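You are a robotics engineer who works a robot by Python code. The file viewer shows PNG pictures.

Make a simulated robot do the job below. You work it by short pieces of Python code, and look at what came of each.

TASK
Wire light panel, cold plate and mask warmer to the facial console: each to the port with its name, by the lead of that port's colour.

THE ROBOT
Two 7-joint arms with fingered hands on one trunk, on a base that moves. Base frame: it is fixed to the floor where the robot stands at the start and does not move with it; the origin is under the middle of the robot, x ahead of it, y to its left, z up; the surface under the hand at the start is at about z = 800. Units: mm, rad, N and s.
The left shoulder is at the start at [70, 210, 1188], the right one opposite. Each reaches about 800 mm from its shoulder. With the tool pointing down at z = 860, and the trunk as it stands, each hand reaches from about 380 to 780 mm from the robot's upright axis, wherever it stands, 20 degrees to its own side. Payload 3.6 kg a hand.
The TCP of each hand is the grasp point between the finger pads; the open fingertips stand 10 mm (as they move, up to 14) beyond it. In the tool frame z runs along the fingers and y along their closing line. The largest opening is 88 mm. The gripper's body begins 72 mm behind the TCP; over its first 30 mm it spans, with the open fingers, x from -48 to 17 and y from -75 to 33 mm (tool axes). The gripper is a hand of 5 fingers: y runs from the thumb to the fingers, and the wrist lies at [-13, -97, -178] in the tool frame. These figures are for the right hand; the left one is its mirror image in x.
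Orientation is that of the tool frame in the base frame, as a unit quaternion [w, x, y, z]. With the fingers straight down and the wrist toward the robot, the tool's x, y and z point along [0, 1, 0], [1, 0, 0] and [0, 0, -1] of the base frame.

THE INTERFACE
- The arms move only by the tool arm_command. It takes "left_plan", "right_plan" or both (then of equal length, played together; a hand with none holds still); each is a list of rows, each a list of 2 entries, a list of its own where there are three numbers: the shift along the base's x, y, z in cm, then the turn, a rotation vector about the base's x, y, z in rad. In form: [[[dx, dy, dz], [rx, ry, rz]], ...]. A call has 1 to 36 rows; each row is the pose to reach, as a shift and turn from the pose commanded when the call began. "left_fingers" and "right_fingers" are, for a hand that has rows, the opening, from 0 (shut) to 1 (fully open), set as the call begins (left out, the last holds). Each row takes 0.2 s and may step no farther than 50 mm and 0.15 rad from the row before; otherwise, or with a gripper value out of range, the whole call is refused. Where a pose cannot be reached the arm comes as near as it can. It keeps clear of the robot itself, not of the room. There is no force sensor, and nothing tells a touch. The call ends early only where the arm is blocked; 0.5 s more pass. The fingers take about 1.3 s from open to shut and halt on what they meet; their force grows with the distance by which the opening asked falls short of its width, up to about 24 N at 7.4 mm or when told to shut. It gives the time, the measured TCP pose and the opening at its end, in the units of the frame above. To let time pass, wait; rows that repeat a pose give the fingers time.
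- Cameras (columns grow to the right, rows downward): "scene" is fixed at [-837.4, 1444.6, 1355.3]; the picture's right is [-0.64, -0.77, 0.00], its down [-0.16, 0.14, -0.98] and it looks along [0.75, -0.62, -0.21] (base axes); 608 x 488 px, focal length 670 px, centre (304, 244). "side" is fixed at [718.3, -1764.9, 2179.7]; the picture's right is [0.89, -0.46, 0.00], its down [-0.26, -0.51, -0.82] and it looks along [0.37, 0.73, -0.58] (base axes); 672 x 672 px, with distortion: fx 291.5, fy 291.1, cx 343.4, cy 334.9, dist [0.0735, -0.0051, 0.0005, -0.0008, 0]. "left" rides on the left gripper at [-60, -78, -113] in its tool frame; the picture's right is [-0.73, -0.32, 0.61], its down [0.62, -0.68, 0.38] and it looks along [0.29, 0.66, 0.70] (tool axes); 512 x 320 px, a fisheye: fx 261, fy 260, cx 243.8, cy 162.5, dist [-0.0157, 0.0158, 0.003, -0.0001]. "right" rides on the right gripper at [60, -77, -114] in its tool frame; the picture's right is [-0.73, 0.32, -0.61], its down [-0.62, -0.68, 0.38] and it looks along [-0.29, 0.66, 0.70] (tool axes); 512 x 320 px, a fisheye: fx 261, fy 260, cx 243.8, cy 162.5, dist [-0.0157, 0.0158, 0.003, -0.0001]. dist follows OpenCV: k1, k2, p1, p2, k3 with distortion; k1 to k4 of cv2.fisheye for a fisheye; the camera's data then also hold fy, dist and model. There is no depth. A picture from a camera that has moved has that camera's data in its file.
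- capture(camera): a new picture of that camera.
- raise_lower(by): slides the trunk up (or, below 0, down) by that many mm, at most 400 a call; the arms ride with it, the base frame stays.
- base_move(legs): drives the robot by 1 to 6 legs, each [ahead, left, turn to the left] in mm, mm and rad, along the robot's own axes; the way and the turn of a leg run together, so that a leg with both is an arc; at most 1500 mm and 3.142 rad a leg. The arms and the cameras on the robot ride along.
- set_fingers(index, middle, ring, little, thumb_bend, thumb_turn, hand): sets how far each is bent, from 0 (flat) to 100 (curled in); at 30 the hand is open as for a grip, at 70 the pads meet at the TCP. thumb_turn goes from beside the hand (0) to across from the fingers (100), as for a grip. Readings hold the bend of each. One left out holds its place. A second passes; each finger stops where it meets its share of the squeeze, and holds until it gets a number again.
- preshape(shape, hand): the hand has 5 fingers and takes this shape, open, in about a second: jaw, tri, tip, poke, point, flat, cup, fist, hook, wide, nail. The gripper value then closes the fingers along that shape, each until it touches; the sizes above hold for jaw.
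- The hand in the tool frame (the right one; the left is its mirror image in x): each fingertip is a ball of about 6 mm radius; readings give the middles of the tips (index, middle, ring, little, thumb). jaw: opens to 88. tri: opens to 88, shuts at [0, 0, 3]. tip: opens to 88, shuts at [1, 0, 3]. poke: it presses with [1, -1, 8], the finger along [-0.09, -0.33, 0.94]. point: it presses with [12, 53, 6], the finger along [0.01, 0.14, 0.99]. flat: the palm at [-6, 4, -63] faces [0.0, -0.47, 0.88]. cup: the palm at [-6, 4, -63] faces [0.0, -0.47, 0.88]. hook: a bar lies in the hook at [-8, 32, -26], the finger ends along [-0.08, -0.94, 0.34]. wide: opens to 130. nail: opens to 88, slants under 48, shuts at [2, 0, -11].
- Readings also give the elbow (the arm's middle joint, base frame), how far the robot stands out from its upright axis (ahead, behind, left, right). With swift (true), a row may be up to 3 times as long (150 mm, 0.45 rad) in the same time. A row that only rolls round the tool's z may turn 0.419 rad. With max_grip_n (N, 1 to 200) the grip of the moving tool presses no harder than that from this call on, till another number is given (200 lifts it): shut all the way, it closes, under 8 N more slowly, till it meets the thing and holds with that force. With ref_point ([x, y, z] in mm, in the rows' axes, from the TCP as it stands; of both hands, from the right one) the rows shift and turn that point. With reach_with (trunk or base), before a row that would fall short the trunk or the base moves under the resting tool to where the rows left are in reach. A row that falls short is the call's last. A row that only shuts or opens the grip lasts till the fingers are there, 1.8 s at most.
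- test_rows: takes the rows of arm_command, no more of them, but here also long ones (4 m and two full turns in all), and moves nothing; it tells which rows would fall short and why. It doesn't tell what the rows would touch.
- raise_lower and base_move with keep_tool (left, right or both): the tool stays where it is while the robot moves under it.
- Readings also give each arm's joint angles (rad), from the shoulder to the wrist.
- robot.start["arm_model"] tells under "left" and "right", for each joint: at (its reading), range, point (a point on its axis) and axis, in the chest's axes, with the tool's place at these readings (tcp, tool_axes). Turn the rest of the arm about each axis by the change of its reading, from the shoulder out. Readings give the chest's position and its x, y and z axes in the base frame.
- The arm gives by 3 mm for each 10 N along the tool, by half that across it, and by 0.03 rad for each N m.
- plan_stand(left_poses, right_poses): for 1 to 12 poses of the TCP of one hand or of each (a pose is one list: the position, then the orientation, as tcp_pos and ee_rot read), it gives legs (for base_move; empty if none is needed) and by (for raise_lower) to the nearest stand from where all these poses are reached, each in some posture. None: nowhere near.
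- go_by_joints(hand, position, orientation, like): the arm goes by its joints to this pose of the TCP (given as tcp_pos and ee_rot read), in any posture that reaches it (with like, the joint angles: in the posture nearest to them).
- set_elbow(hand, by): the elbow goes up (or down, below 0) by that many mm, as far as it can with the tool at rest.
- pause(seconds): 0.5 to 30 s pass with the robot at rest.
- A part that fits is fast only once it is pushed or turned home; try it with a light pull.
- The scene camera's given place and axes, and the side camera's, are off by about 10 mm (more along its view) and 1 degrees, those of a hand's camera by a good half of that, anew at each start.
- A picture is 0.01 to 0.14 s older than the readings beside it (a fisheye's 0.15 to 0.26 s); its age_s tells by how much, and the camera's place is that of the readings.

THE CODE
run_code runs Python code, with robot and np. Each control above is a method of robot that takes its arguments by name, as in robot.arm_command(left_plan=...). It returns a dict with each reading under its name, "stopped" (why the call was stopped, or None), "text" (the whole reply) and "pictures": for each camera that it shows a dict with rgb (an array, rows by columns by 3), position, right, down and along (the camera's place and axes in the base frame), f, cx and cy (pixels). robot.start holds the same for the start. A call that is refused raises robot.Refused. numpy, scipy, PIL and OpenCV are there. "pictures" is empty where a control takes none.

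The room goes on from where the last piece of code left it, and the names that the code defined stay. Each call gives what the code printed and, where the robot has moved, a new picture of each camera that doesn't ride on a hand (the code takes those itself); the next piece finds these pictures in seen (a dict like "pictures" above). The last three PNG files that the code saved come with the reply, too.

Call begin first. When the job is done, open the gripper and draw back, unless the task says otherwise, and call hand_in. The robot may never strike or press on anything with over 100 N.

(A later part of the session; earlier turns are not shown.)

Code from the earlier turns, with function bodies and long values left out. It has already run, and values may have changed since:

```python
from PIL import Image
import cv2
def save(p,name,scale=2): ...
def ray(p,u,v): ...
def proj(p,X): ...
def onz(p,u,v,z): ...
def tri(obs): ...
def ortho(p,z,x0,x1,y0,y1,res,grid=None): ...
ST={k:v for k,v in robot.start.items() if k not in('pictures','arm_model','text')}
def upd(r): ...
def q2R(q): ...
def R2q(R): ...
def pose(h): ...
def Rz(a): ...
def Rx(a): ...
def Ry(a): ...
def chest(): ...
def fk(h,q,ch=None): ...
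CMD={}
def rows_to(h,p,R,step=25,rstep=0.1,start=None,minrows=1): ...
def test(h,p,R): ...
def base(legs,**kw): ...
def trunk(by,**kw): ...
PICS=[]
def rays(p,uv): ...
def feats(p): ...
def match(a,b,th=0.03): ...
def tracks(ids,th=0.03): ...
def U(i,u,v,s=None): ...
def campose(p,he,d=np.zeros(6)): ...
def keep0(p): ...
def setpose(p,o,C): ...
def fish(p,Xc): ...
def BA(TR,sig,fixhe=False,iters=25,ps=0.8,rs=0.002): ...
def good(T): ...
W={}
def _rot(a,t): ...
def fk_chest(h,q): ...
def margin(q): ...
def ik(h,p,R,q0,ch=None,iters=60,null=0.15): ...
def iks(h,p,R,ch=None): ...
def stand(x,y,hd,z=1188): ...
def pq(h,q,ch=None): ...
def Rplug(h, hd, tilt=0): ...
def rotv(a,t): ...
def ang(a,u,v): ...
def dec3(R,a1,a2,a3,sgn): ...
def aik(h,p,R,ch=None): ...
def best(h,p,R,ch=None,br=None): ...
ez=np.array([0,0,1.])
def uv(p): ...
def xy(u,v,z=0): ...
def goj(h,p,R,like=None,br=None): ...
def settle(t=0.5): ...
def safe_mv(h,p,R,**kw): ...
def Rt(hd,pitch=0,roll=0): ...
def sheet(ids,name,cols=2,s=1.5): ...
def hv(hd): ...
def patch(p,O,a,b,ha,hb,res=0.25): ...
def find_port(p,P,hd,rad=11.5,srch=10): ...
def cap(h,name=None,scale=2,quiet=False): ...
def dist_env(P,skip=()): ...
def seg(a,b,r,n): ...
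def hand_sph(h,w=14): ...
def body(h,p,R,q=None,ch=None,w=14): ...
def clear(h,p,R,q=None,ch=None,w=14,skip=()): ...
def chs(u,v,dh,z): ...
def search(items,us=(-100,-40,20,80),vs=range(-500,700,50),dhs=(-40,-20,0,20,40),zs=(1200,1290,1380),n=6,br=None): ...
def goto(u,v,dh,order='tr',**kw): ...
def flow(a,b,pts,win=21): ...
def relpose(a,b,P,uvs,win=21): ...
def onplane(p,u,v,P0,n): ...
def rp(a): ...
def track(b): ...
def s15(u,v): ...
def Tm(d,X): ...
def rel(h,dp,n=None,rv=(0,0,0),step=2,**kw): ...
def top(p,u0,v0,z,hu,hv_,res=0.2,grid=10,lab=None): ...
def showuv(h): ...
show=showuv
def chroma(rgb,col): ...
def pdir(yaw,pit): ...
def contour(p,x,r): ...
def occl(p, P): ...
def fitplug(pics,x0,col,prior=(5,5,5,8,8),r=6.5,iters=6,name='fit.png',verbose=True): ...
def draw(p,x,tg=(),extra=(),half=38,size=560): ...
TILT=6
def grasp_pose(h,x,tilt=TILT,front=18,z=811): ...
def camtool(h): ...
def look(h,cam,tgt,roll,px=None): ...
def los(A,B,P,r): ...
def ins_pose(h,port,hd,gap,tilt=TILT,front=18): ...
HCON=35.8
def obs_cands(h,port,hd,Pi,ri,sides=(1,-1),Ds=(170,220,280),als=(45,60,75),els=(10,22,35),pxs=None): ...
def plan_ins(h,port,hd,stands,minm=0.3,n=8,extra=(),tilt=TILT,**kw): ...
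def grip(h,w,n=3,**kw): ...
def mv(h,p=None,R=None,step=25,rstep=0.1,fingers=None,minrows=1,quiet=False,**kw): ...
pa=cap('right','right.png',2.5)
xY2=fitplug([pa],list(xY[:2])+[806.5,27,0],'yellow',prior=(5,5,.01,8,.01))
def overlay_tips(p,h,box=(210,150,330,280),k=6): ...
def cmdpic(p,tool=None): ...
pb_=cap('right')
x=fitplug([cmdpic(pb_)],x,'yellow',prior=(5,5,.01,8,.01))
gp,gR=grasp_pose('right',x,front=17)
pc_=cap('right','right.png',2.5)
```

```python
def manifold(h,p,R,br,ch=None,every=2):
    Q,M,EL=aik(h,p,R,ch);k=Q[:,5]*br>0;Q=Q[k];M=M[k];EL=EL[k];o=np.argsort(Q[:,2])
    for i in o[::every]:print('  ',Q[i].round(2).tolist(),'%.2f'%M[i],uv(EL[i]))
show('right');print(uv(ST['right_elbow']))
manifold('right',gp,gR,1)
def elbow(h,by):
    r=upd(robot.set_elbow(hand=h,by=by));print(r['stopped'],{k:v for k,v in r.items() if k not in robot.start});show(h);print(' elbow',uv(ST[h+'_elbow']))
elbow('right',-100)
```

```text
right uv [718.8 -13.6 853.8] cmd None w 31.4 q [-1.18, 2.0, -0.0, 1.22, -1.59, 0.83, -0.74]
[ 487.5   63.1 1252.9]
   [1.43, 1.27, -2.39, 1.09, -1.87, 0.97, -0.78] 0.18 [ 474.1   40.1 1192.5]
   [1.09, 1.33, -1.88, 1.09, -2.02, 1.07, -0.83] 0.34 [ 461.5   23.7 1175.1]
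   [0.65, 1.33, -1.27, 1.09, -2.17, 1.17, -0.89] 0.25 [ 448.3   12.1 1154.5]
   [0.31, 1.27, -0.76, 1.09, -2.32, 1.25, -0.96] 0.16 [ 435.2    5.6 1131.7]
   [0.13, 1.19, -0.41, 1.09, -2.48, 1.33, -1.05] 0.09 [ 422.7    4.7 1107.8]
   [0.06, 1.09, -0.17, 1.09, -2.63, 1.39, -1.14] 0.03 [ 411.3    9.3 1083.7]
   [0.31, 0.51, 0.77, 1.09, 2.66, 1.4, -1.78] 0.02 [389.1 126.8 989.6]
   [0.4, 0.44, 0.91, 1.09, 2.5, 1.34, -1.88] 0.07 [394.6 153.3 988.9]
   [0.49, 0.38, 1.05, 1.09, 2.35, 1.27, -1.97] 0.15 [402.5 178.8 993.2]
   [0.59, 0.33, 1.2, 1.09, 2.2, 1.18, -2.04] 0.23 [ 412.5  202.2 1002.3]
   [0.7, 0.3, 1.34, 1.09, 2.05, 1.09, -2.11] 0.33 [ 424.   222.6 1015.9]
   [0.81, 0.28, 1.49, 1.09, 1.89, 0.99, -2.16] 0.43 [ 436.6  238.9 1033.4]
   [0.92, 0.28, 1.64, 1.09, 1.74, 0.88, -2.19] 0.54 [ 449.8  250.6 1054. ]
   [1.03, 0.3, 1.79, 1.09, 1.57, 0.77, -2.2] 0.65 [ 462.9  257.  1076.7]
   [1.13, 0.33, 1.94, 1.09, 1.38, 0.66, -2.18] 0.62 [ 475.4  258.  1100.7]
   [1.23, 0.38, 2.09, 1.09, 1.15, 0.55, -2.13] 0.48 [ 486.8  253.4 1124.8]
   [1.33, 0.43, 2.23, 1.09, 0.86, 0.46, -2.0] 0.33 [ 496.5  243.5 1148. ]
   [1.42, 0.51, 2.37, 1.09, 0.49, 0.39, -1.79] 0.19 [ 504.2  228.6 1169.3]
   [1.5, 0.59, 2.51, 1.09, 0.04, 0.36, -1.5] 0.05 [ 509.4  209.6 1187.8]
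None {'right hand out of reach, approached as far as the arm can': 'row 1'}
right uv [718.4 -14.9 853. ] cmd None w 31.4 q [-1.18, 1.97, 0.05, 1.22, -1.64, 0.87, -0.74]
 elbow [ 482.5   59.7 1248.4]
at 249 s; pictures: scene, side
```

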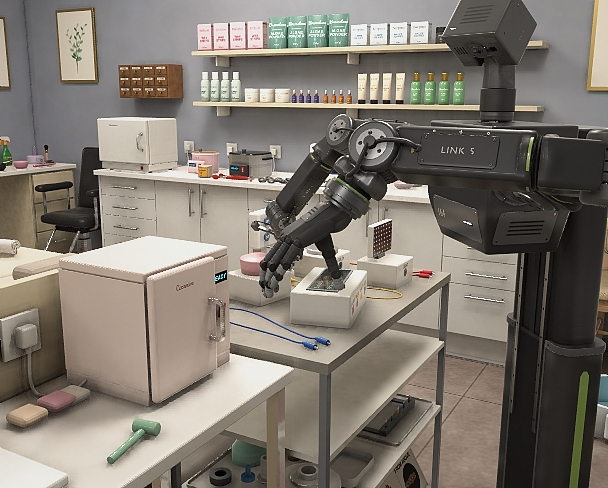

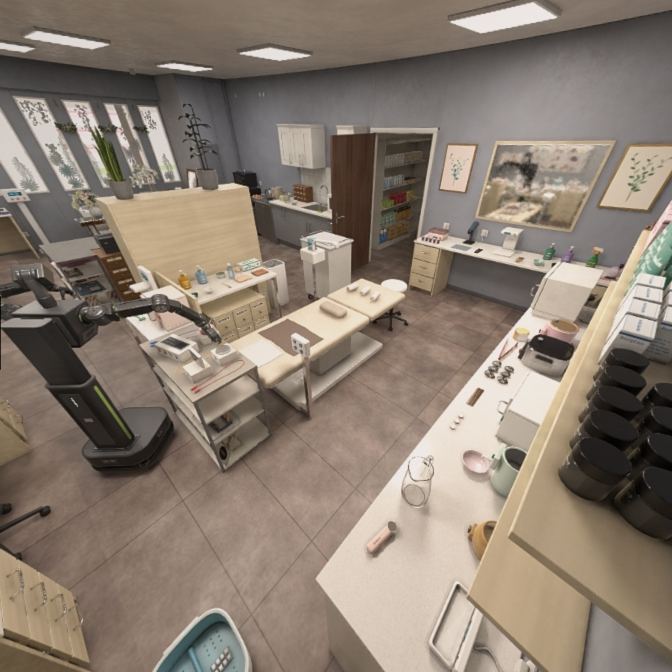

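```python
safe_mv('right',pose('right')[0]+ez*150,gR)
manifold('right',gp+ez*190,gR,1,every=2);print()
manifold('right',gp+ez*190,gR,-1,every=3)
```

```text
right uv [ 718.8  -17.7 1001.6] cmd [ 718.4  -14.9 1003. ] w 31.4 q [-0.31, 2.06, -0.5, 1.46, -1.6, 1.07, -0.92]
   [-0.85, 2.53, -0.77, 1.44, -0.69, 0.54, -1.25] 0.03 [ 477.6  170.3 1369.8]
   [-0.73, 2.43, -0.68, 1.44, -0.99, 0.65, -1.08] 0.13 [ 470.2  134.7 1375.2]
   [-0.62, 2.32, -0.6, 1.44, -1.22, 0.77, -0.98] 0.24 [ 462.   99. 1373.]
   [-0.51, 2.21, -0.52, 1.44, -1.4, 0.91, -0.93] 0.36 [ 453.3   64.7 1363.3]
   [-0.39, 2.09, -0.46, 1.44, -1.57, 1.05, -0.92] 0.36 [ 444.5   33.2 1346.5]
   [-0.33, 2.03, -0.44, 1.44, -1.64, 1.12, -0.92] 0.29 [ 440.2   19.  1335.6]
   [-0.1, 1.84, -0.42, 1.44, -1.86, 1.33, -0.96] 0.08 [ 428.1  -15.6 1294.7]
   [0.98, 0.31, 1.19, 1.44, 1.94, 1.4, -2.48] 0.01 [ 465.7  256.1 1078.1]
   [1.11, 0.27, 1.31, 1.44, 1.8, 1.27, -2.52] 0.14 [ 473.6  277.7 1106.7]
   [1.25, 0.25, 1.44, 1.44, 1.65, 1.13, -2.54] 0.28 [ 480.5  293.  1139.4]
   [1.39, 0.24, 1.56, 1.44, 1.5, 0.99, -2.54] 0.43 [ 486.1  301.2 1174.7]
   [1.53, 0.24, 1.69, 1.44, 1.33, 0.85, -2.51] 0.49 [ 490.1  302.  1211.2]
   [1.67, 0.27, 1.82, 1.44, 1.12, 0.71, -2.45] 0.56 [ 492.5  295.3 1247.3]
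   [1.8, 0.31, 1.94, 1.44, 0.87, 0.6, -2.32] 0.63 [ 493.   281.4 1281.3]
   [1.93, 0.37, 2.06, 1.44, 0.54, 0.5, -2.11] 0.51 [ 491.7  260.9 1311.7]
   [2.06, 0.44, 2.17, 1.44, 0.12, 0.46, -1.82] 0.40 [ 488.5  234.8 1337.4]
   [2.18, 0.52, 2.27, 1.44, -0.32, 0.47, -1.5] 0.29 [ 483.8  204.1 1357. ]
   [2.29, 0.61, 2.37, 1.44, -0.69, 0.54, -1.25] 0.20 [ 477.6  170.3 1369.8]
   [2.41, 0.71, 2.46, 1.44, -0.99, 0.65, -1.08] 0.11 [ 470.2  134.7 1375.2]
   [2.52, 0.82, 2.54, 1.44, -1.22, 0.77, -0.98] 0.02 [ 462.   99. 1373.]

   [-0.85, 2.53, -0.77, 1.44, 2.45, -0.54, 1.89] 0.03 [ 477.6  170.3 1369.8]
   [-0.68, 2.38, -0.64, 1.44, 2.03, -0.71, 2.12] 0.19 [ 466.2  116.8 1375.1]
   [-0.51, 2.21, -0.52, 1.44, 1.74, -0.91, 2.21] 0.36 [ 453.3   64.7 1363.3]
   [0.02, 1.78, -0.45, 1.44, 1.21, -1.4, 2.16] 0.02 [ 424.5  -24.1 1278.7]
   [-0.1, 1.84, -0.42, 1.44, 1.28, -1.33, 2.18] 0.08 [ 428.1  -15.6 1294.7]
   [1.05, 0.29, 1.25, 1.44, -1.27, -1.34, 0.64] 0.08 [ 469.8  267.6 1091.8]
   [1.25, 0.25, 1.44, 1.44, -1.49, -1.13, 0.6] 0.28 [ 480.5  293.  1139.4]
   [1.46, 0.24, 1.63, 1.44, -1.73, -0.92, 0.61] 0.50 [ 488.3  302.5 1192.9]
   [1.67, 0.27, 1.82, 1.44, -2.02, -0.71, 0.7] 0.67 [ 492.5  295.3 1247.3]
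   [1.87, 0.34, 2.0, 1.44, -2.43, -0.55, 0.91] 0.43 [ 492.6  271.9 1297. ]
   [2.18, 0.52, 2.27, 1.44, 2.83, -0.47, 1.64] 0.04 [ 483.8  204.1 1357. ]
   [2.35, 0.66, 2.42, 1.44, 2.29, -0.59, 1.99] 0.15 [ 474.   152.6 1373.5]
   [2.52, 0.82, 2.54, 1.44, 1.92, -0.77, 2.16] 0.02 [ 462.   99. 1373.]
at 251 s; pictures: scene, side
```

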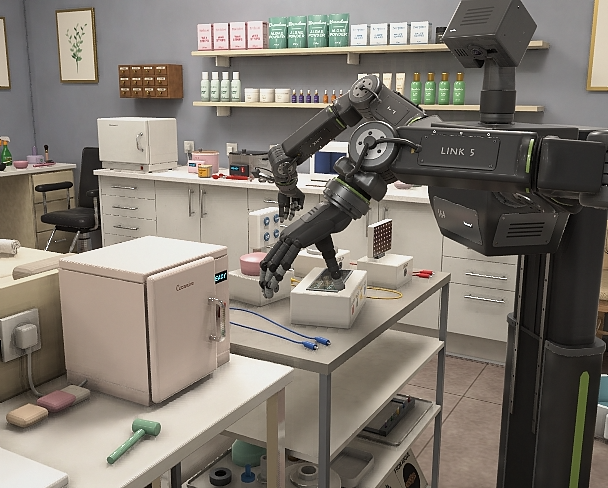

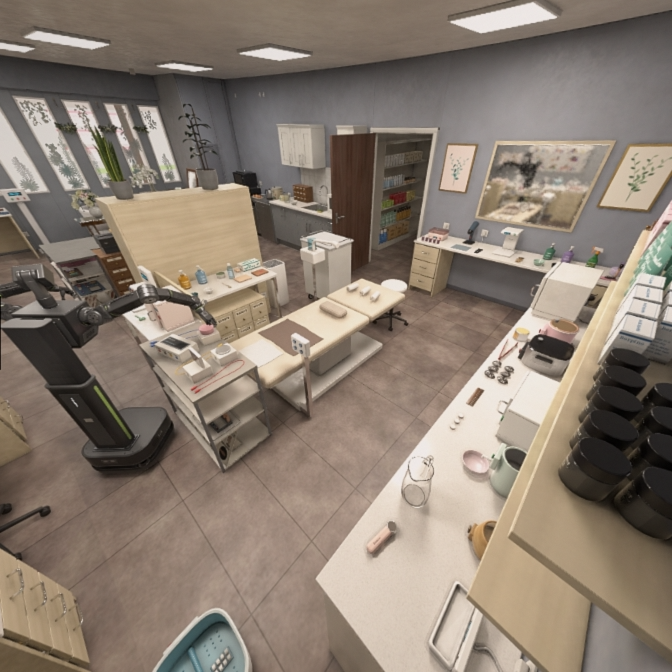

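```python
def bestf(h,p,R,ch=None,f=None):
    Q,M,EL=aik(h,p,R,ch)
    if f is not None and len(M):k=f(Q);Q=Q[k];M=M[k]
    return (M[0],Q[0]) if len(M) else (-1,None)
F1=lambda Q:(Q[:,2]<-0.3)&(Q[:,1]<1.35)
F2=lambda Q:(Q[:,2]>0.3)&(Q[:,1]<1.35)
def searchf(h,items,f,us=(-60,20,50,85),vs=range(-200,700,50),dhs=(-30,-15,0,15,30,45),zs=(1150,1200,1250,1300,1350),n=8):
    res=[]
    for u in us:
        for v in vs:
            for dh in dhs:
                if u>335-25-min(290,222*np.cos(np.radians(dh))+160*abs(np.sin(np.radians(dh)))):continue
                for z in zs:
                    ms=[];qs=[]
                    for p,R in items:
                        m,q=bestf(h,p,R,chs(u,v,dh,z),f);ms.append(round(float(m),2));qs.append(q)
                        if m<0:break
                    if min(ms)>0:res.append((min(ms),(u,v,dh,z),ms,qs[0].round(1).tolist()))
    res.sort(reverse=True)
    for r in res[:n]:print(r)
    return res
_=searchf('right',[(gp,gR),(gp+ez*120,gR)],F1)
print()
ip,iR=ins_pose('right',W['cYel'],HCON,10)
_=searchf('right',[(ip,iR),(ip+ez*100,iR)],F2,us=(-180,-90,20,80),vs=range(200,800,75),dhs=(-45,-30,-15,0,15,30,45),zs=(1200,1300,1390),n=12)
```

```text
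(0.26, (50, 400, 15, 1250), [0.44, 0.26], [1.2, 0.7, -2.0, 0.6, -1.9, 1.0, -1.1])
(0.26, (20, 400, 30, 1250), [0.53, 0.26], [1.1, 1.0, -2.0, 0.7, -1.8, 0.9, -1.1])
(0.25, (20, 200, 45, 1350), [0.52, 0.25], [0.9, 0.9, -2.1, 0.6, -1.7, 0.9, -0.7])
(0.24, (85, 450, 0, 1200), [0.4, 0.24], [1.3, 0.5, -2.1, 0.6, -1.9, 1.0, -1.3])
(0.23, (85, 500, 0, 1150), [0.4, 0.23], [1.4, 0.6, -2.1, 0.6, -1.8, 1.0, -1.4])
(0.22, (20, 300, 30, 1300), [0.47, 0.22], [1.0, 0.8, -2.0, 0.6, -1.8, 0.9, -0.9])
(0.22, (20, 250, 45, 1350), [0.53, 0.22], [0.7, 1.0, -1.8, 0.6, -1.8, 0.9, -0.8])
(0.22, (20, 250, 30, 1300), [0.41, 0.22], [1.1, 0.8, -2.1, 0.6, -1.8, 1.0, -0.8])

(0.71, (-180, 725, 15, 1200), [0.73, 0.71], [1.2, 0.6, 1.8, 0.8, -1.4, -0.7, 0.2])
(0.7, (-180, 575, 30, 1390), [0.73, 0.7], [0.5, 0.4, 1.7, 0.8, -0.9, -0.6, 0.7])
(0.69, (-180, 650, 15, 1300), [0.76, 0.69], [0.9, 0.4, 1.8, 0.8, -1.2, -0.6, 0.4])
(0.67, (-180, 575, 30, 1300), [0.69, 0.67], [0.8, 0.3, 1.8, 1.2, -0.9, -0.7, 0.2])
(0.67, (-180, 575, 30, 1200), [0.67, 0.71], [1.2, 0.3, 1.9, 1.5, -1.0, -0.7, -0.2])
(0.66, (-90, 725, 15, 1300), [0.75, 0.66], [0.8, 0.5, 1.8, 0.9, -0.8, -0.7, -0.0])
(0.66, (-90, 725, 15, 1200), [0.66, 0.69], [1.2, 0.4, 1.9, 1.3, -1.0, -0.8, -0.3])
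(0.66, (-90, 650, 45, 1200), [0.66, 0.79], [2.1, 1.3, 1.9, 1.5, -0.8, -0.4, -1.4])
(0.66, (-180, 650, 15, 1200), [0.69, 0.66], [1.3, 0.3, 1.9, 1.2, -1.3, -0.6, 0.1])
(0.65, (-180, 725, 30, 1200), [0.65, 0.71], [0.9, 0.8, 1.9, 0.8, -1.1, -0.8, 0.1])
(0.64, (20, 725, 30, 1200), [0.64, 0.72], [2.2, 1.2, 1.9, 1.5, -0.8, -0.5, -1.7])
(0.64, (-180, 650, 30, 1300), [0.72, 0.64], [0.7, 0.6, 1.8, 0.9, -0.9, -0.7, 0.3])
at 251 s; pictures: none, as the robot has not moved
```

```python
def rob(x,y,z):
    X,Y,th=ST['robot x, y, heading'];return np.array([X,Y,0])+Rz(np.degrees(th))@[x,y,z]
def robhd():return np.degrees(ST['robot x, y, heading'][2])
safe_mv('right',xy(650,-15,1150),Rplug('right',70,6))
safe_mv('left',rob(420,260,1130),Rt(robhd()))
upd(robot.preshape(shape='tri',hand='left'));grip('left',14)
goto(48,400,15,order='rt');trunk(25)
show('right');show('left');print(uv(ST['right_elbow']),uv(ST['left_elbow']))
tp=xy(620,0,1090);tR=Rplug('right',75,6)
manifold('right',tp,tR,1);manifold('right',gp+ez*130,gR,1)
```

```text
right uv [ 653.1  -14.3 1152.4] cmd [ 650.  -15. 1150.] w 31.4 q [0.5, 2.41, -0.95, 1.88, -1.6, 0.85, -1.7]
left uv [ 155.   775.2 1129.6] cmd [ 153.6  774.2 1130. ] w 87.6 q [2.24, 1.36, -1.97, 2.39, 1.29, -1.32, 1.06]
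grip 13.3 [64.0, 64.0, 95.0, 96.0, 64.0, 100.0] [-7.3, 12.2, 2.9] [6.6, 13.0, 3.1] [-0.3, -14.1, 3.4]
base None [-104.6, 388.0, 0.654]
 at uv [ 44.9 399.3] dh 15.971439801555839
trunk None [-101.6, 389.7, 1252.5]
right uv [ 485.8 -162.3 1176.9] cmd None w 31.4 q [0.5, 2.41, -0.94, 1.87, -1.6, 0.85, -1.7]
left uv [ 383.8  767.5 1153.6] cmd None w 13.0 q [2.25, 1.36, -1.97, 2.38, 1.3, -1.32, 1.06]
[ 150.   -23.  1446.7] [  52.   923.1 1296.7]
   [2.64, 1.73, -2.48, 1.89, -2.2, 1.39, -1.97] 0.02 [ 258.  -79. 1214.]
   [1.28, 1.67, -1.26, 1.89, -2.11, 1.25, -1.87] 0.17 [ 254.5  -82.4 1260.8]
   [-0.33, 2.53, -0.53, 1.89, -1.76, 0.27, -1.36] 0.03 [ 319.9   60.4 1473.7]
   [-0.28, 2.46, -0.5, 1.89, -1.77, 0.35, -1.42] 0.11 [ 310.1   40.7 1465.5]
   [-0.18, 2.31, -0.44, 1.89, -1.81, 0.52, -1.51] 0.25 [ 292.1    3.9 1442.2]
   [-0.12, 2.24, -0.42, 1.89, -1.83, 0.61, -1.55] 0.33 [ 284.1  -12.7 1427.5]
   [0.14, 1.93, -0.4, 1.89, -1.95, 0.94, -1.7] 0.48 [ 261.   -63.2 1352.2]
   [0.06, 2.01, -0.39, 1.89, -1.92, 0.86, -1.66] 0.56 [ 265.3  -53.2 1373.1]
   [-1.0, 1.47, 1.09, 1.89, -2.16, 1.32, -1.92] 0.09 [ 255.7  -81.8 1237.3]
   [1.5, -0.16, 1.46, 1.89, 2.14, 1.31, 2.32] 0.11 [ 460.2  316.5 1234.4]
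   [1.67, -0.17, 1.62, 1.89, 2.06, 1.16, 2.23] 0.24 [ 458.9  317.5 1281.4]
   [1.83, -0.14, 1.77, 1.89, 1.98, 1.0, 2.14] 0.26 [ 453.3  309.8 1327.5]
   [2.0, -0.1, 1.92, 1.89, 1.91, 0.84, 2.06] 0.30 [ 443.4  293.6 1370.6]
   [2.15, -0.03, 2.06, 1.89, 1.85, 0.67, 1.98] 0.37 [ 429.7  269.8 1408.8]
   [2.29, 0.06, 2.19, 1.89, 1.8, 0.5, 1.9] 0.38 [ 412.9  239.3 1440.5]
   [2.42, 0.16, 2.3, 1.89, 1.77, 0.33, 1.81] 0.27 [ 393.7  203.6 1464.3]
   [2.54, 0.28, 2.4, 1.89, 1.79, 0.16, 1.67] 0.16 [ 372.9  164.1 1479.1]
   [2.65, 0.4, 2.49, 1.89, -2.79, 0.03, -0.16] 0.07 [ 351.4  122.5 1484.3]
   [1.75, 0.91, -2.46, 1.08, -1.8, 1.1, -1.03] 0.10 [ 428.2   45.9 1265. ]
   [1.61, 0.98, -2.18, 1.08, -1.97, 1.21, -1.07] 0.21 [ 418.9   32.2 1243.8]
   [1.44, 1.03, -1.84, 1.08, -2.13, 1.31, -1.13] 0.11 [ 410.2   23.4 1219.8]
   [1.23, 1.04, -1.49, 1.08, -2.29, 1.39, -1.19] 0.02 [ 402.4   19.9 1194.2]
   [0.83, 0.19, 0.73, 1.08, 2.24, 1.37, -2.16] 0.04 [ 417.3  204.3 1068.6]
   [0.91, 0.12, 0.9, 1.08, 2.08, 1.28, -2.23] 0.14 [ 426.6  226.  1081.9]
   [1.0, 0.06, 1.07, 1.08, 1.92, 1.18, -2.27] 0.24 [ 436.1  244.  1099.5]
   [1.1, 0.02, 1.25, 1.08, 1.75, 1.07, -2.31] 0.34 [ 445.4  257.8 1120.8]
   [1.2, -0.01, 1.43, 1.08, 1.58, 0.96, -2.32] 0.39 [ 454.1  266.6 1144.8]
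   [1.3, -0.01, 1.61, 1.08, 1.4, 0.85, -2.31] 0.39 [ 461.9  270.1 1170.4]
   [1.41, -0.0, 1.79, 1.08, 1.19, 0.74, -2.27] 0.40 [ 468.3  268.1 1196.5]
   [1.51, 0.03, 1.97, 1.08, 0.95, 0.65, -2.18] 0.43 [ 473.2  260.8 1222. ]
   [1.6, 0.08, 2.15, 1.08, 0.66, 0.57, -2.05] 0.42 [ 476.3  248.3 1245.8]
   [1.68, 0.15, 2.32, 1.08, 0.32, 0.51, -1.86] 0.24 [ 477.5  231.4 1266.8]
   [1.76, 0.23, 2.49, 1.08, -0.06, 0.5, -1.63] 0.08 [ 476.7  210.7 1284.1]
at 262 s; pictures: scene, side
```

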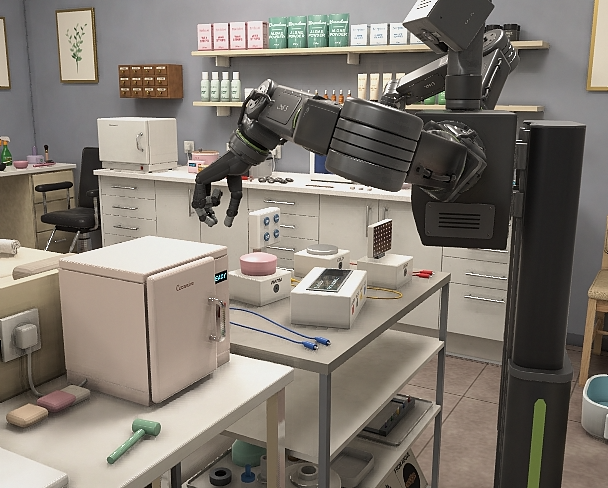

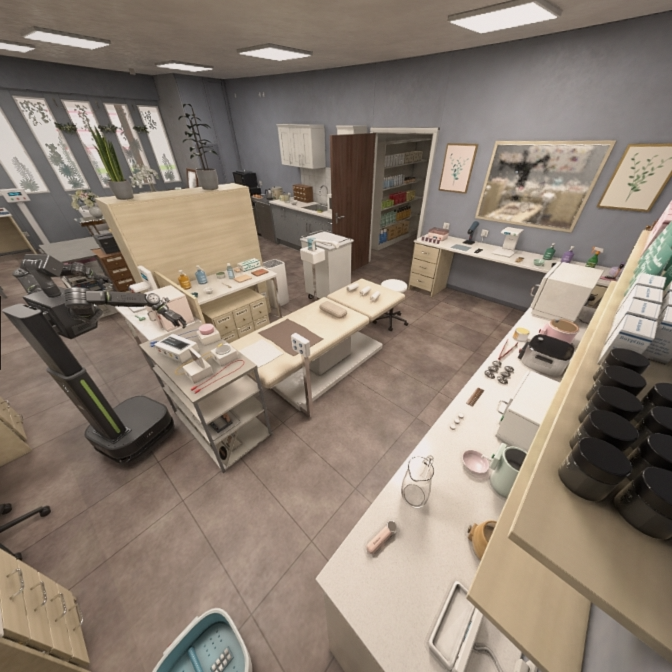

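```python
tp=xy(720,100,1090);tR=Rplug('right',80,6)
m,q=bestf('right',tp,tR,None,lambda Q:F1(Q)&(Q[:,5]>0));print(m)
goj('right',tp,tR,like=q)
safe_mv('right',gp+xy(0,10,150),Rplug('right',45,6))
print(test('right',gp,gR)[:200])
if safe_mv('right',gp+ez*45,gR,step=15):
    settle();pa=cap('right');x=fitplug([cmdpic(pa)],x,'yellow',prior=(5,5,.01,8,.01));fitplug([pa],x,'yellow',prior=(5,5,.01,8,.01))
    gp,gR=grasp_pose('right',x,front=17);print(uv(gp),test('right',gp,gR)[:100])
```

```text
0.2978076082563068
   [2.09, 1.18, -2.22, 1.59, -2.0, 1.12, -1.76] m 0.30 elb [ 348.2  119.3 1305.5]
right uv [ 718.9   98.6 1090.2] cmd [ 720.  100. 1090.] w 31.4 q [2.04, 1.21, -2.13, 1.61, -2.02, 1.15, -1.77]
right uv [722.2   0.1 961.4] cmd [721.2  -1.8 961. ] w 31.4 q [1.71, 1.11, -2.18, 1.29, -2.09, 1.12, -1.24]
every row is in reach
right fingertips at the last pose, as now bent (base frame): [[693.0, 238.0, 808.0], [680.0, 231.0, 807.0], [650.0, 246.0, 855.0], [641.0, 242.0, 860.0], [664.0, 274.0, 809.0]]
right uv [723.1  -9.1 855. ] cmd [721.2 -11.8 856. ] w 31.4 q [1.36, 0.86, -2.14, 0.85, -1.93, 1.04, -1.05]
pic 71 right [681.6 347.4 966.4]
plug F uv [737.2 -13.  806.5] yaw 28.2 pitch 0.0 r 6.78 n [29] rms 0.05
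plug F uv [738.6 -10.8 806.5] yaw 28.2 pitch 0.0 r 6.67 n [30] rms 0.11
[720. -15. 811.] every row is in reach
right fingertips at the last pose, as now bent (base frame): [[693.0, 234.0, 8
at 269 s; pictures: scene, side, fit.png
```

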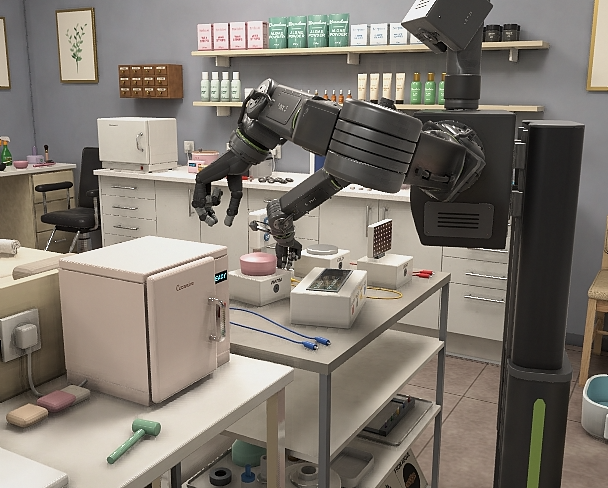

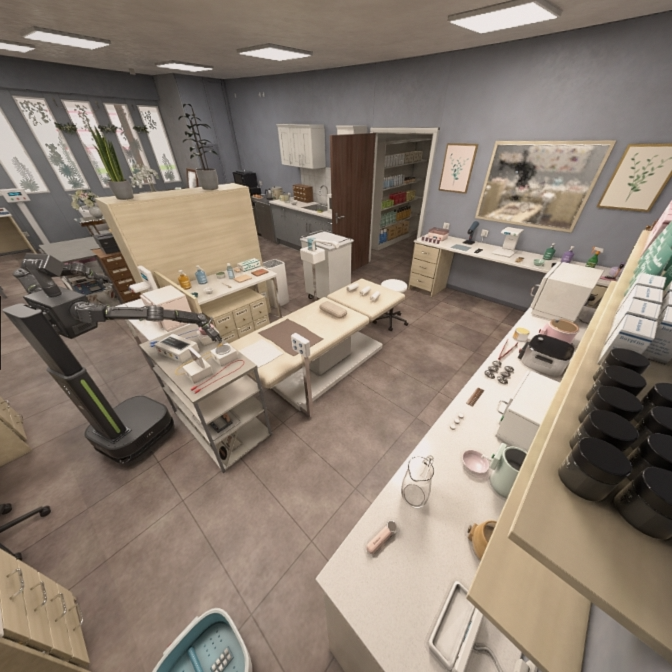

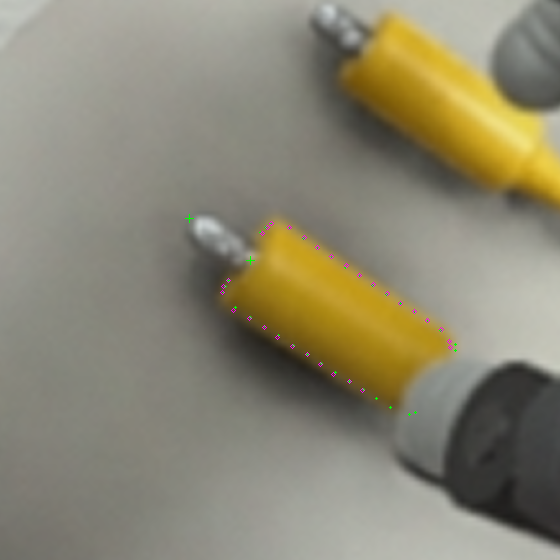

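```python
mv('right',gp+ez*14,gR,step=6);settle();pb_=cap('right');print(uv(pb_['position']),uv(cmdpic(pb_)['position']))
x=fitplug([cmdpic(pb_)],x,'yellow',prior=(5,5,.01,8,.01));gp,gR=grasp_pose('right',x,front=17,z=812);print(uv(gp))
mv('right',gp,gR,step=3);settle();pc_=cap('right','right.png',2.5);show('right');print(uv(pc_['position']),uv(cmdpic(pc_)['position']))
x=fitplug([cmdpic(pc_)],x,'yellow',prior=(5,5,.01,8,.01));print(ST['right_fingertips'])
```

```text
right uv [720.9 -13.6 825.1] cmd [720. -15. 825.] w 31.4 q [1.26, 0.79, -2.12, 0.72, -1.9, 0.98, -1.07]
pic 72 right [681.4 344.4 936.9]
[760.2  70.7 936.9] [759.3  69.1 937.5]
plug F uv [737.8 -11.7 806.5] yaw 29.2 pitch 0.0 r 6.80 n [30] rms 0.10
[720.7 -14.  812. ]
right uv [720.7 -14.  814.1] cmd [720.7 -14.  812. ] w 31.4 q [1.22, 0.76, -2.11, 0.65, -1.88, 0.94, -1.09]
pic 73 right [678.6 344.8 926.2]
right uv [720.7 -14.  814.3] cmd [720.7 -14.  812. ] w 31.4 q [1.22, 0.76, -2.11, 0.66, -1.88, 0.94, -1.09]
[757.8  72.1 926.2] [758.5  70.8 924.5]
plug F uv [738.6  -9.9 806.5] yaw 29.8 pitch 0.0 r 6.81 n [34] rms 0.26
[[7.6, 21.7, 3.8], [-7.0, 21.8, 3.2], [-21.1, -5.6, -45.3], [-29.4, -6.5, -52.2], [0.5, -23.6, 2.2]]
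at 274 s; pictures: scene, side, right.png, fit.png
```

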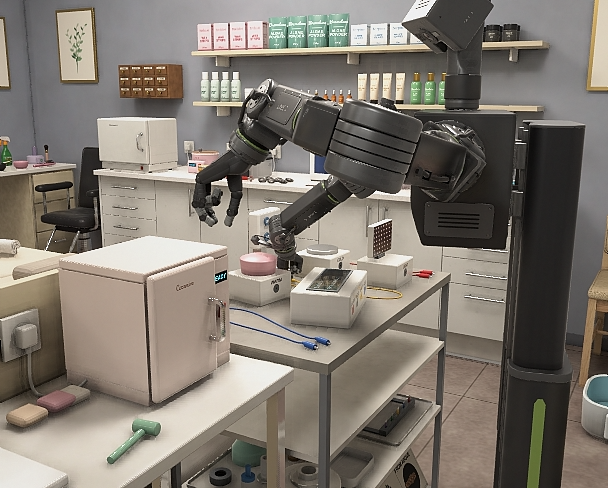

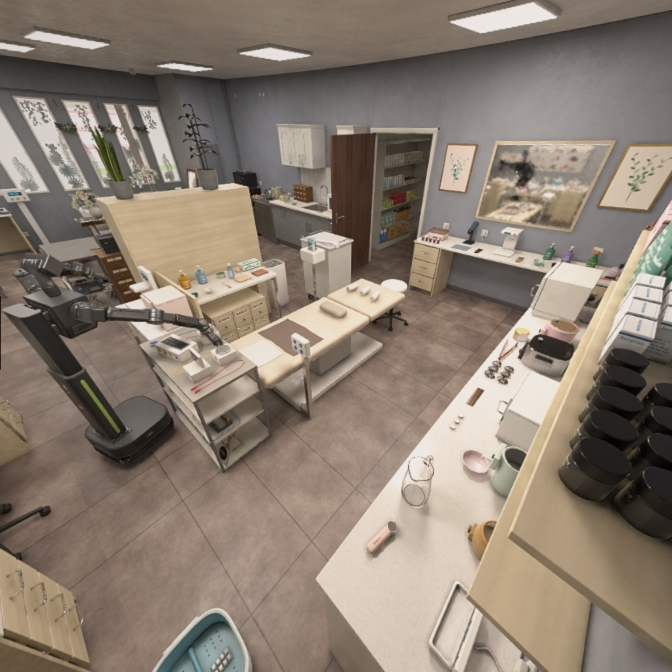

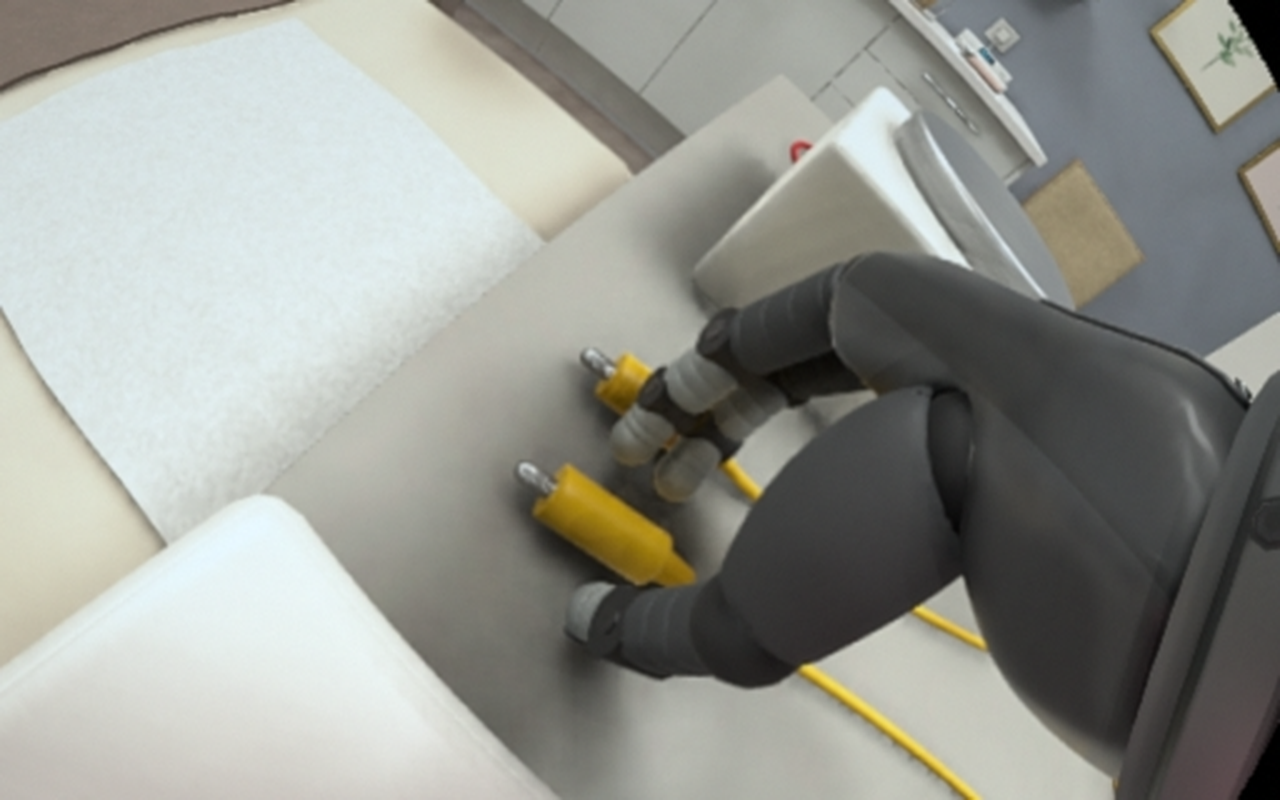

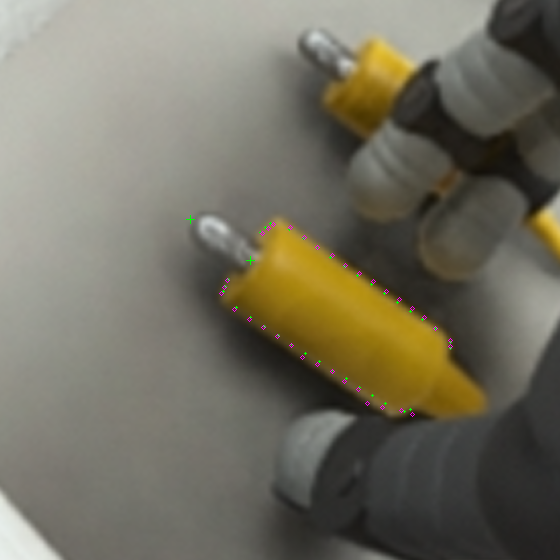

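```python
pts=[(236,205),(212,190),(105,200),(280,110),(420,60),(125,8)]
rel('right',-ez*2,step=1);settle();pd=cap('right');show('right');print(flow(pc_,pd,pts,15),ST['right_fingertips'])
for z in(2,):print('expect',[(proj(dict(pc_,position=pc_['position']-ez*2),P)-proj(pc_,P)).round(2).tolist() for P in(x[:3],onz(pc_,105,200,872))])
sc=robot.capture(camera='scene')['pictures']['scene']
Image.fromarray(sc['rgb'][190:310,220:340]).resize((960,960),Image.BICUBIC).save('a.png')
```

```text
pic 74 right [678.3 346.9 924. ]
right uv [720.8 -12.1 812.7] cmd [720.7 -14.  810. ] w 31.8 q [1.22, 0.76, -2.11, 0.65, -1.88, 0.94, -1.09]
[(1.69, -1.7), (2.13, -1.13), (5.65, -4.82), (1.12, -0.47), (-0.65, 0.42), (0.78, 0.39)] [[7.6, 21.7, 3.8], [-8.0, 21.3, 2.3], [-21.1, -5.6, -45.3], [-29.4, -6.5, -52.2], [0.5, -23.6, 2.2]]
expect [[1.63, -1.27], [0.65, -3.2]]
at 275 s; pictures: scene, side, a.png
```

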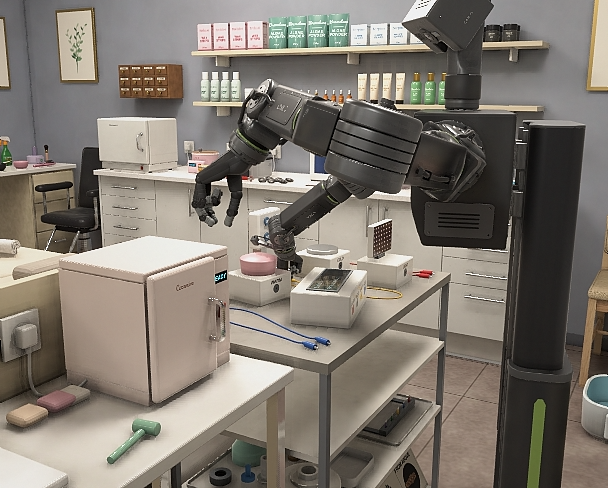

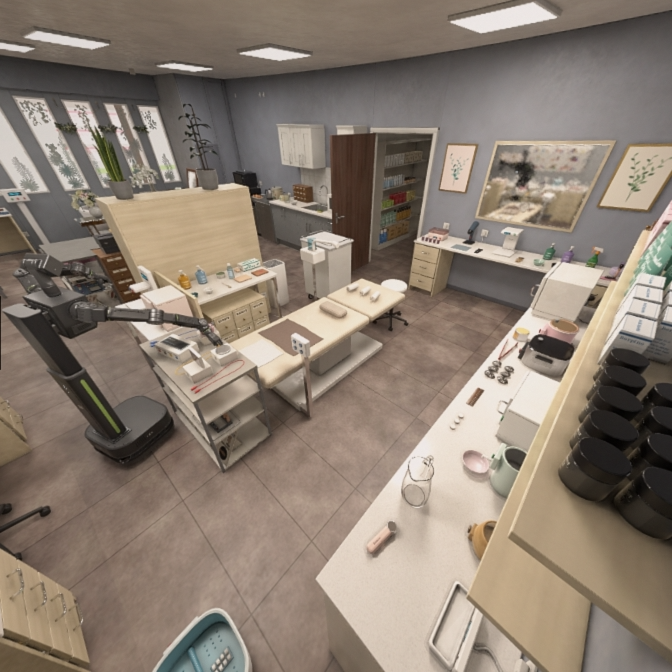

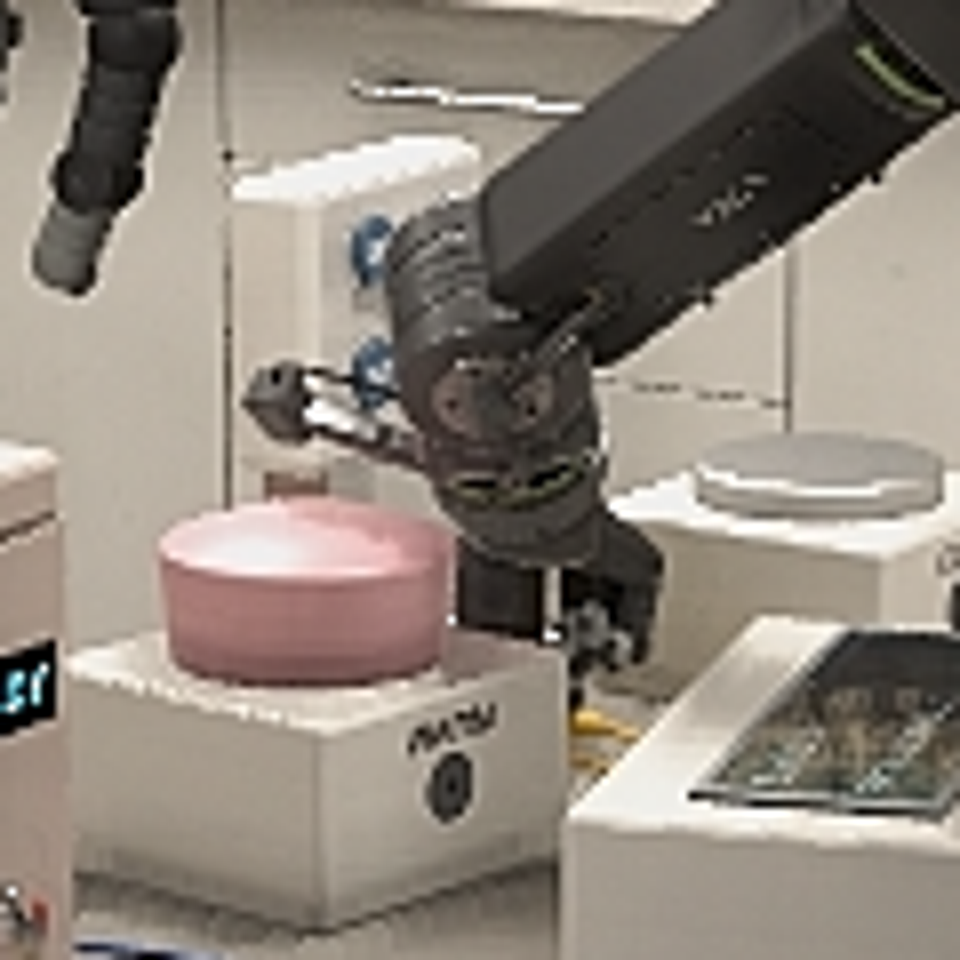

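```python
rel('right',ez*0.7,step=1)
grip('right',0,n=4);settle();pd=cap('right','right.png',2.5);show('right')
def inhand(p,col,x0=None,name='fit.png',yfix=None):
    h=p['hand'];t,R=pose(h) if 'tool' not in p else p['tool'];q=cmdpic(p,(t,R));sg=1 if h=='right' else -1
    ft=np.array(p['st'][h+'_fingertips']);y0=((ft[0,1]+ft[1,1])/2+ft[4,1])/2 if yfix is None else yfix
    d=R@np.array([sg*np.cos(np.radians(TILT)),0,np.sin(np.radians(TILT))]);F=t+R@[0,y0,4]+d*18
    x=np.array(list(F)+[np.degrees(np.arctan2(d[1],d[0])),np.degrees(np.arcsin(d[2]))]) if x0 is None else x0
    x=fitplug([q],x,col,prior=(4,4,4,3,8),name=name,verbose=False)
    Ft=R.T@(x[:3]-t);c=camtool(h)[0];Fy=c+(Ft-c)*(y0-c[1])/(Ft[1]-c[1])
    print('in hand: F',Ft,'on y=%.1f:'%y0,Fy,'dir',(R.T@pdir(x[3],x[4])).round(3).tolist());return x
xi=inhand(pd,'yellow')
```

```text
grip 4.9 [68.0, 70.0, 100.0, 100.0, 63.0, 100.0] [7.9, 5.7, 4.0] [-7.5, 7.1, 3.3] [0.2, -13.5, 2.6]
pic 75 right [679.5 344.5 922.7]
right uv [721.5 -13.9 810.9] cmd [720.7 -14.  810.7] w 4.8 q [1.21, 0.76, -2.1, 0.64, -1.87, 0.93, -1.11]
in hand: F [16.9 -5.2  4.5] on y=-3.4: [15.9 -3.4  7.2] dir [0.988, -0.032, 0.151]
at 279 s; pictures: scene, side, right.png, fit.png
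```

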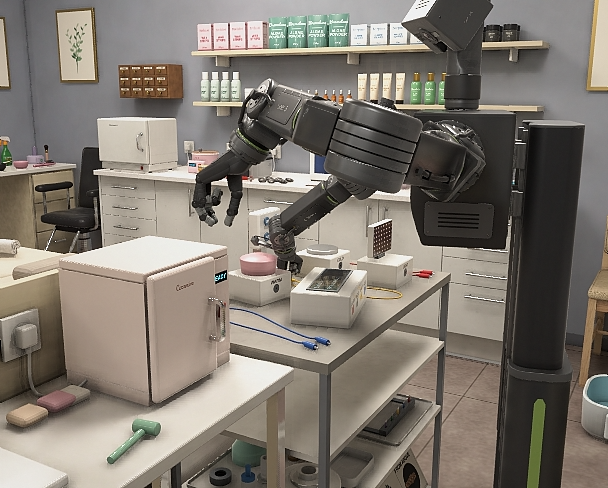

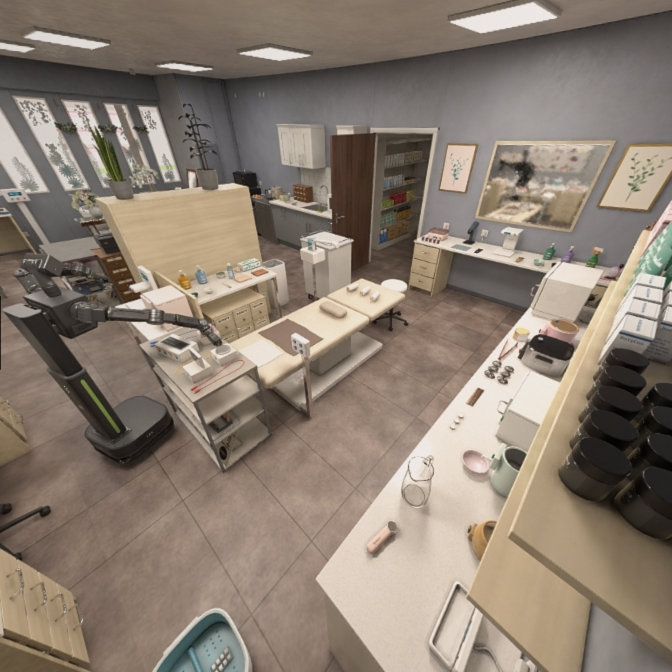

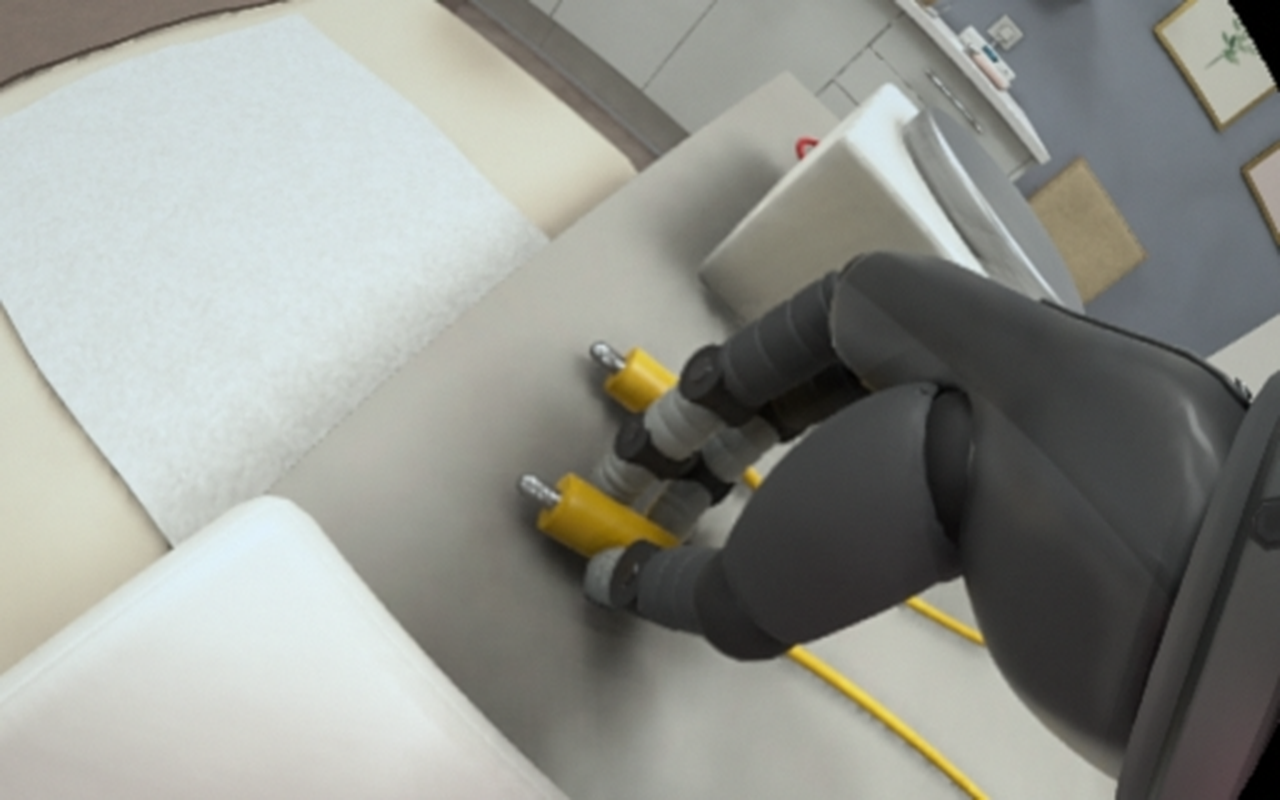

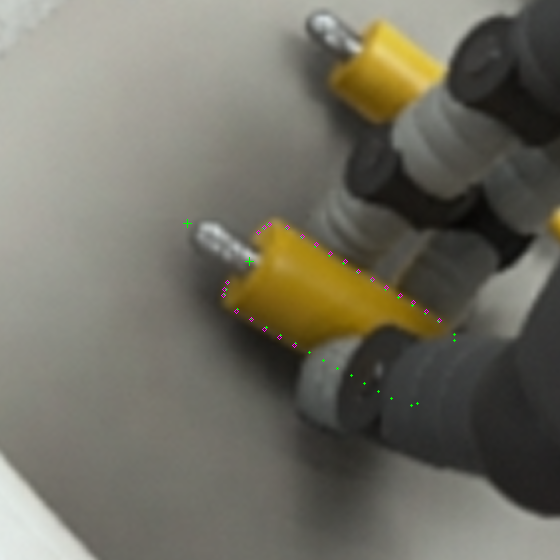

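```python
rel('right',ez*20,step=4);settle();p=cap('right');inhand(p,'yellow');print(ST['right_width'],ST['right_fingertips'])
safe_mv('right',CMD['right'][0]+xy(-10,0,90),gR,step=12);settle();p=cap('right','right.png',2.5);inhand(p,'yellow');print(ST['right_width'],ST['right_fingertips'])
```

```text
pic 76 right [680.5 343.5 942.9]
in hand: F [16.3 -5.3  4.3] on y=-3.8: [15.4 -3.8  6.7] dir [0.985, -0.025, 0.17]
4.7 [[5.6, 4.8, 4.0], [-9.7, 6.6, 2.9], [-21.2, -3.6, -54.6], [-31.1, -4.8, -58.7], [-0.5, -13.2, 1.8]]
right uv [711.  -12.  919.2] cmd [710.7 -14.  920.7] w 4.7 q [1.56, 1.03, -2.13, 1.14, -2.03, 1.19, -1.03]
pic 77 right [ 670.4  342.3 1032.3]
in hand: F [15.9 -5.2  4.5] on y=-3.8: [15.  -3.8  6.7] dir [0.99, -0.056, 0.133]
4.7 [[5.6, 4.8, 4.0], [-9.7, 6.6, 2.9], [-21.2, -3.6, -54.6], [-31.1, -4.8, -58.7], [-0.5, -13.2, 1.8]]
at 283 s; pictures: scene, side, right.png, fit.png
```

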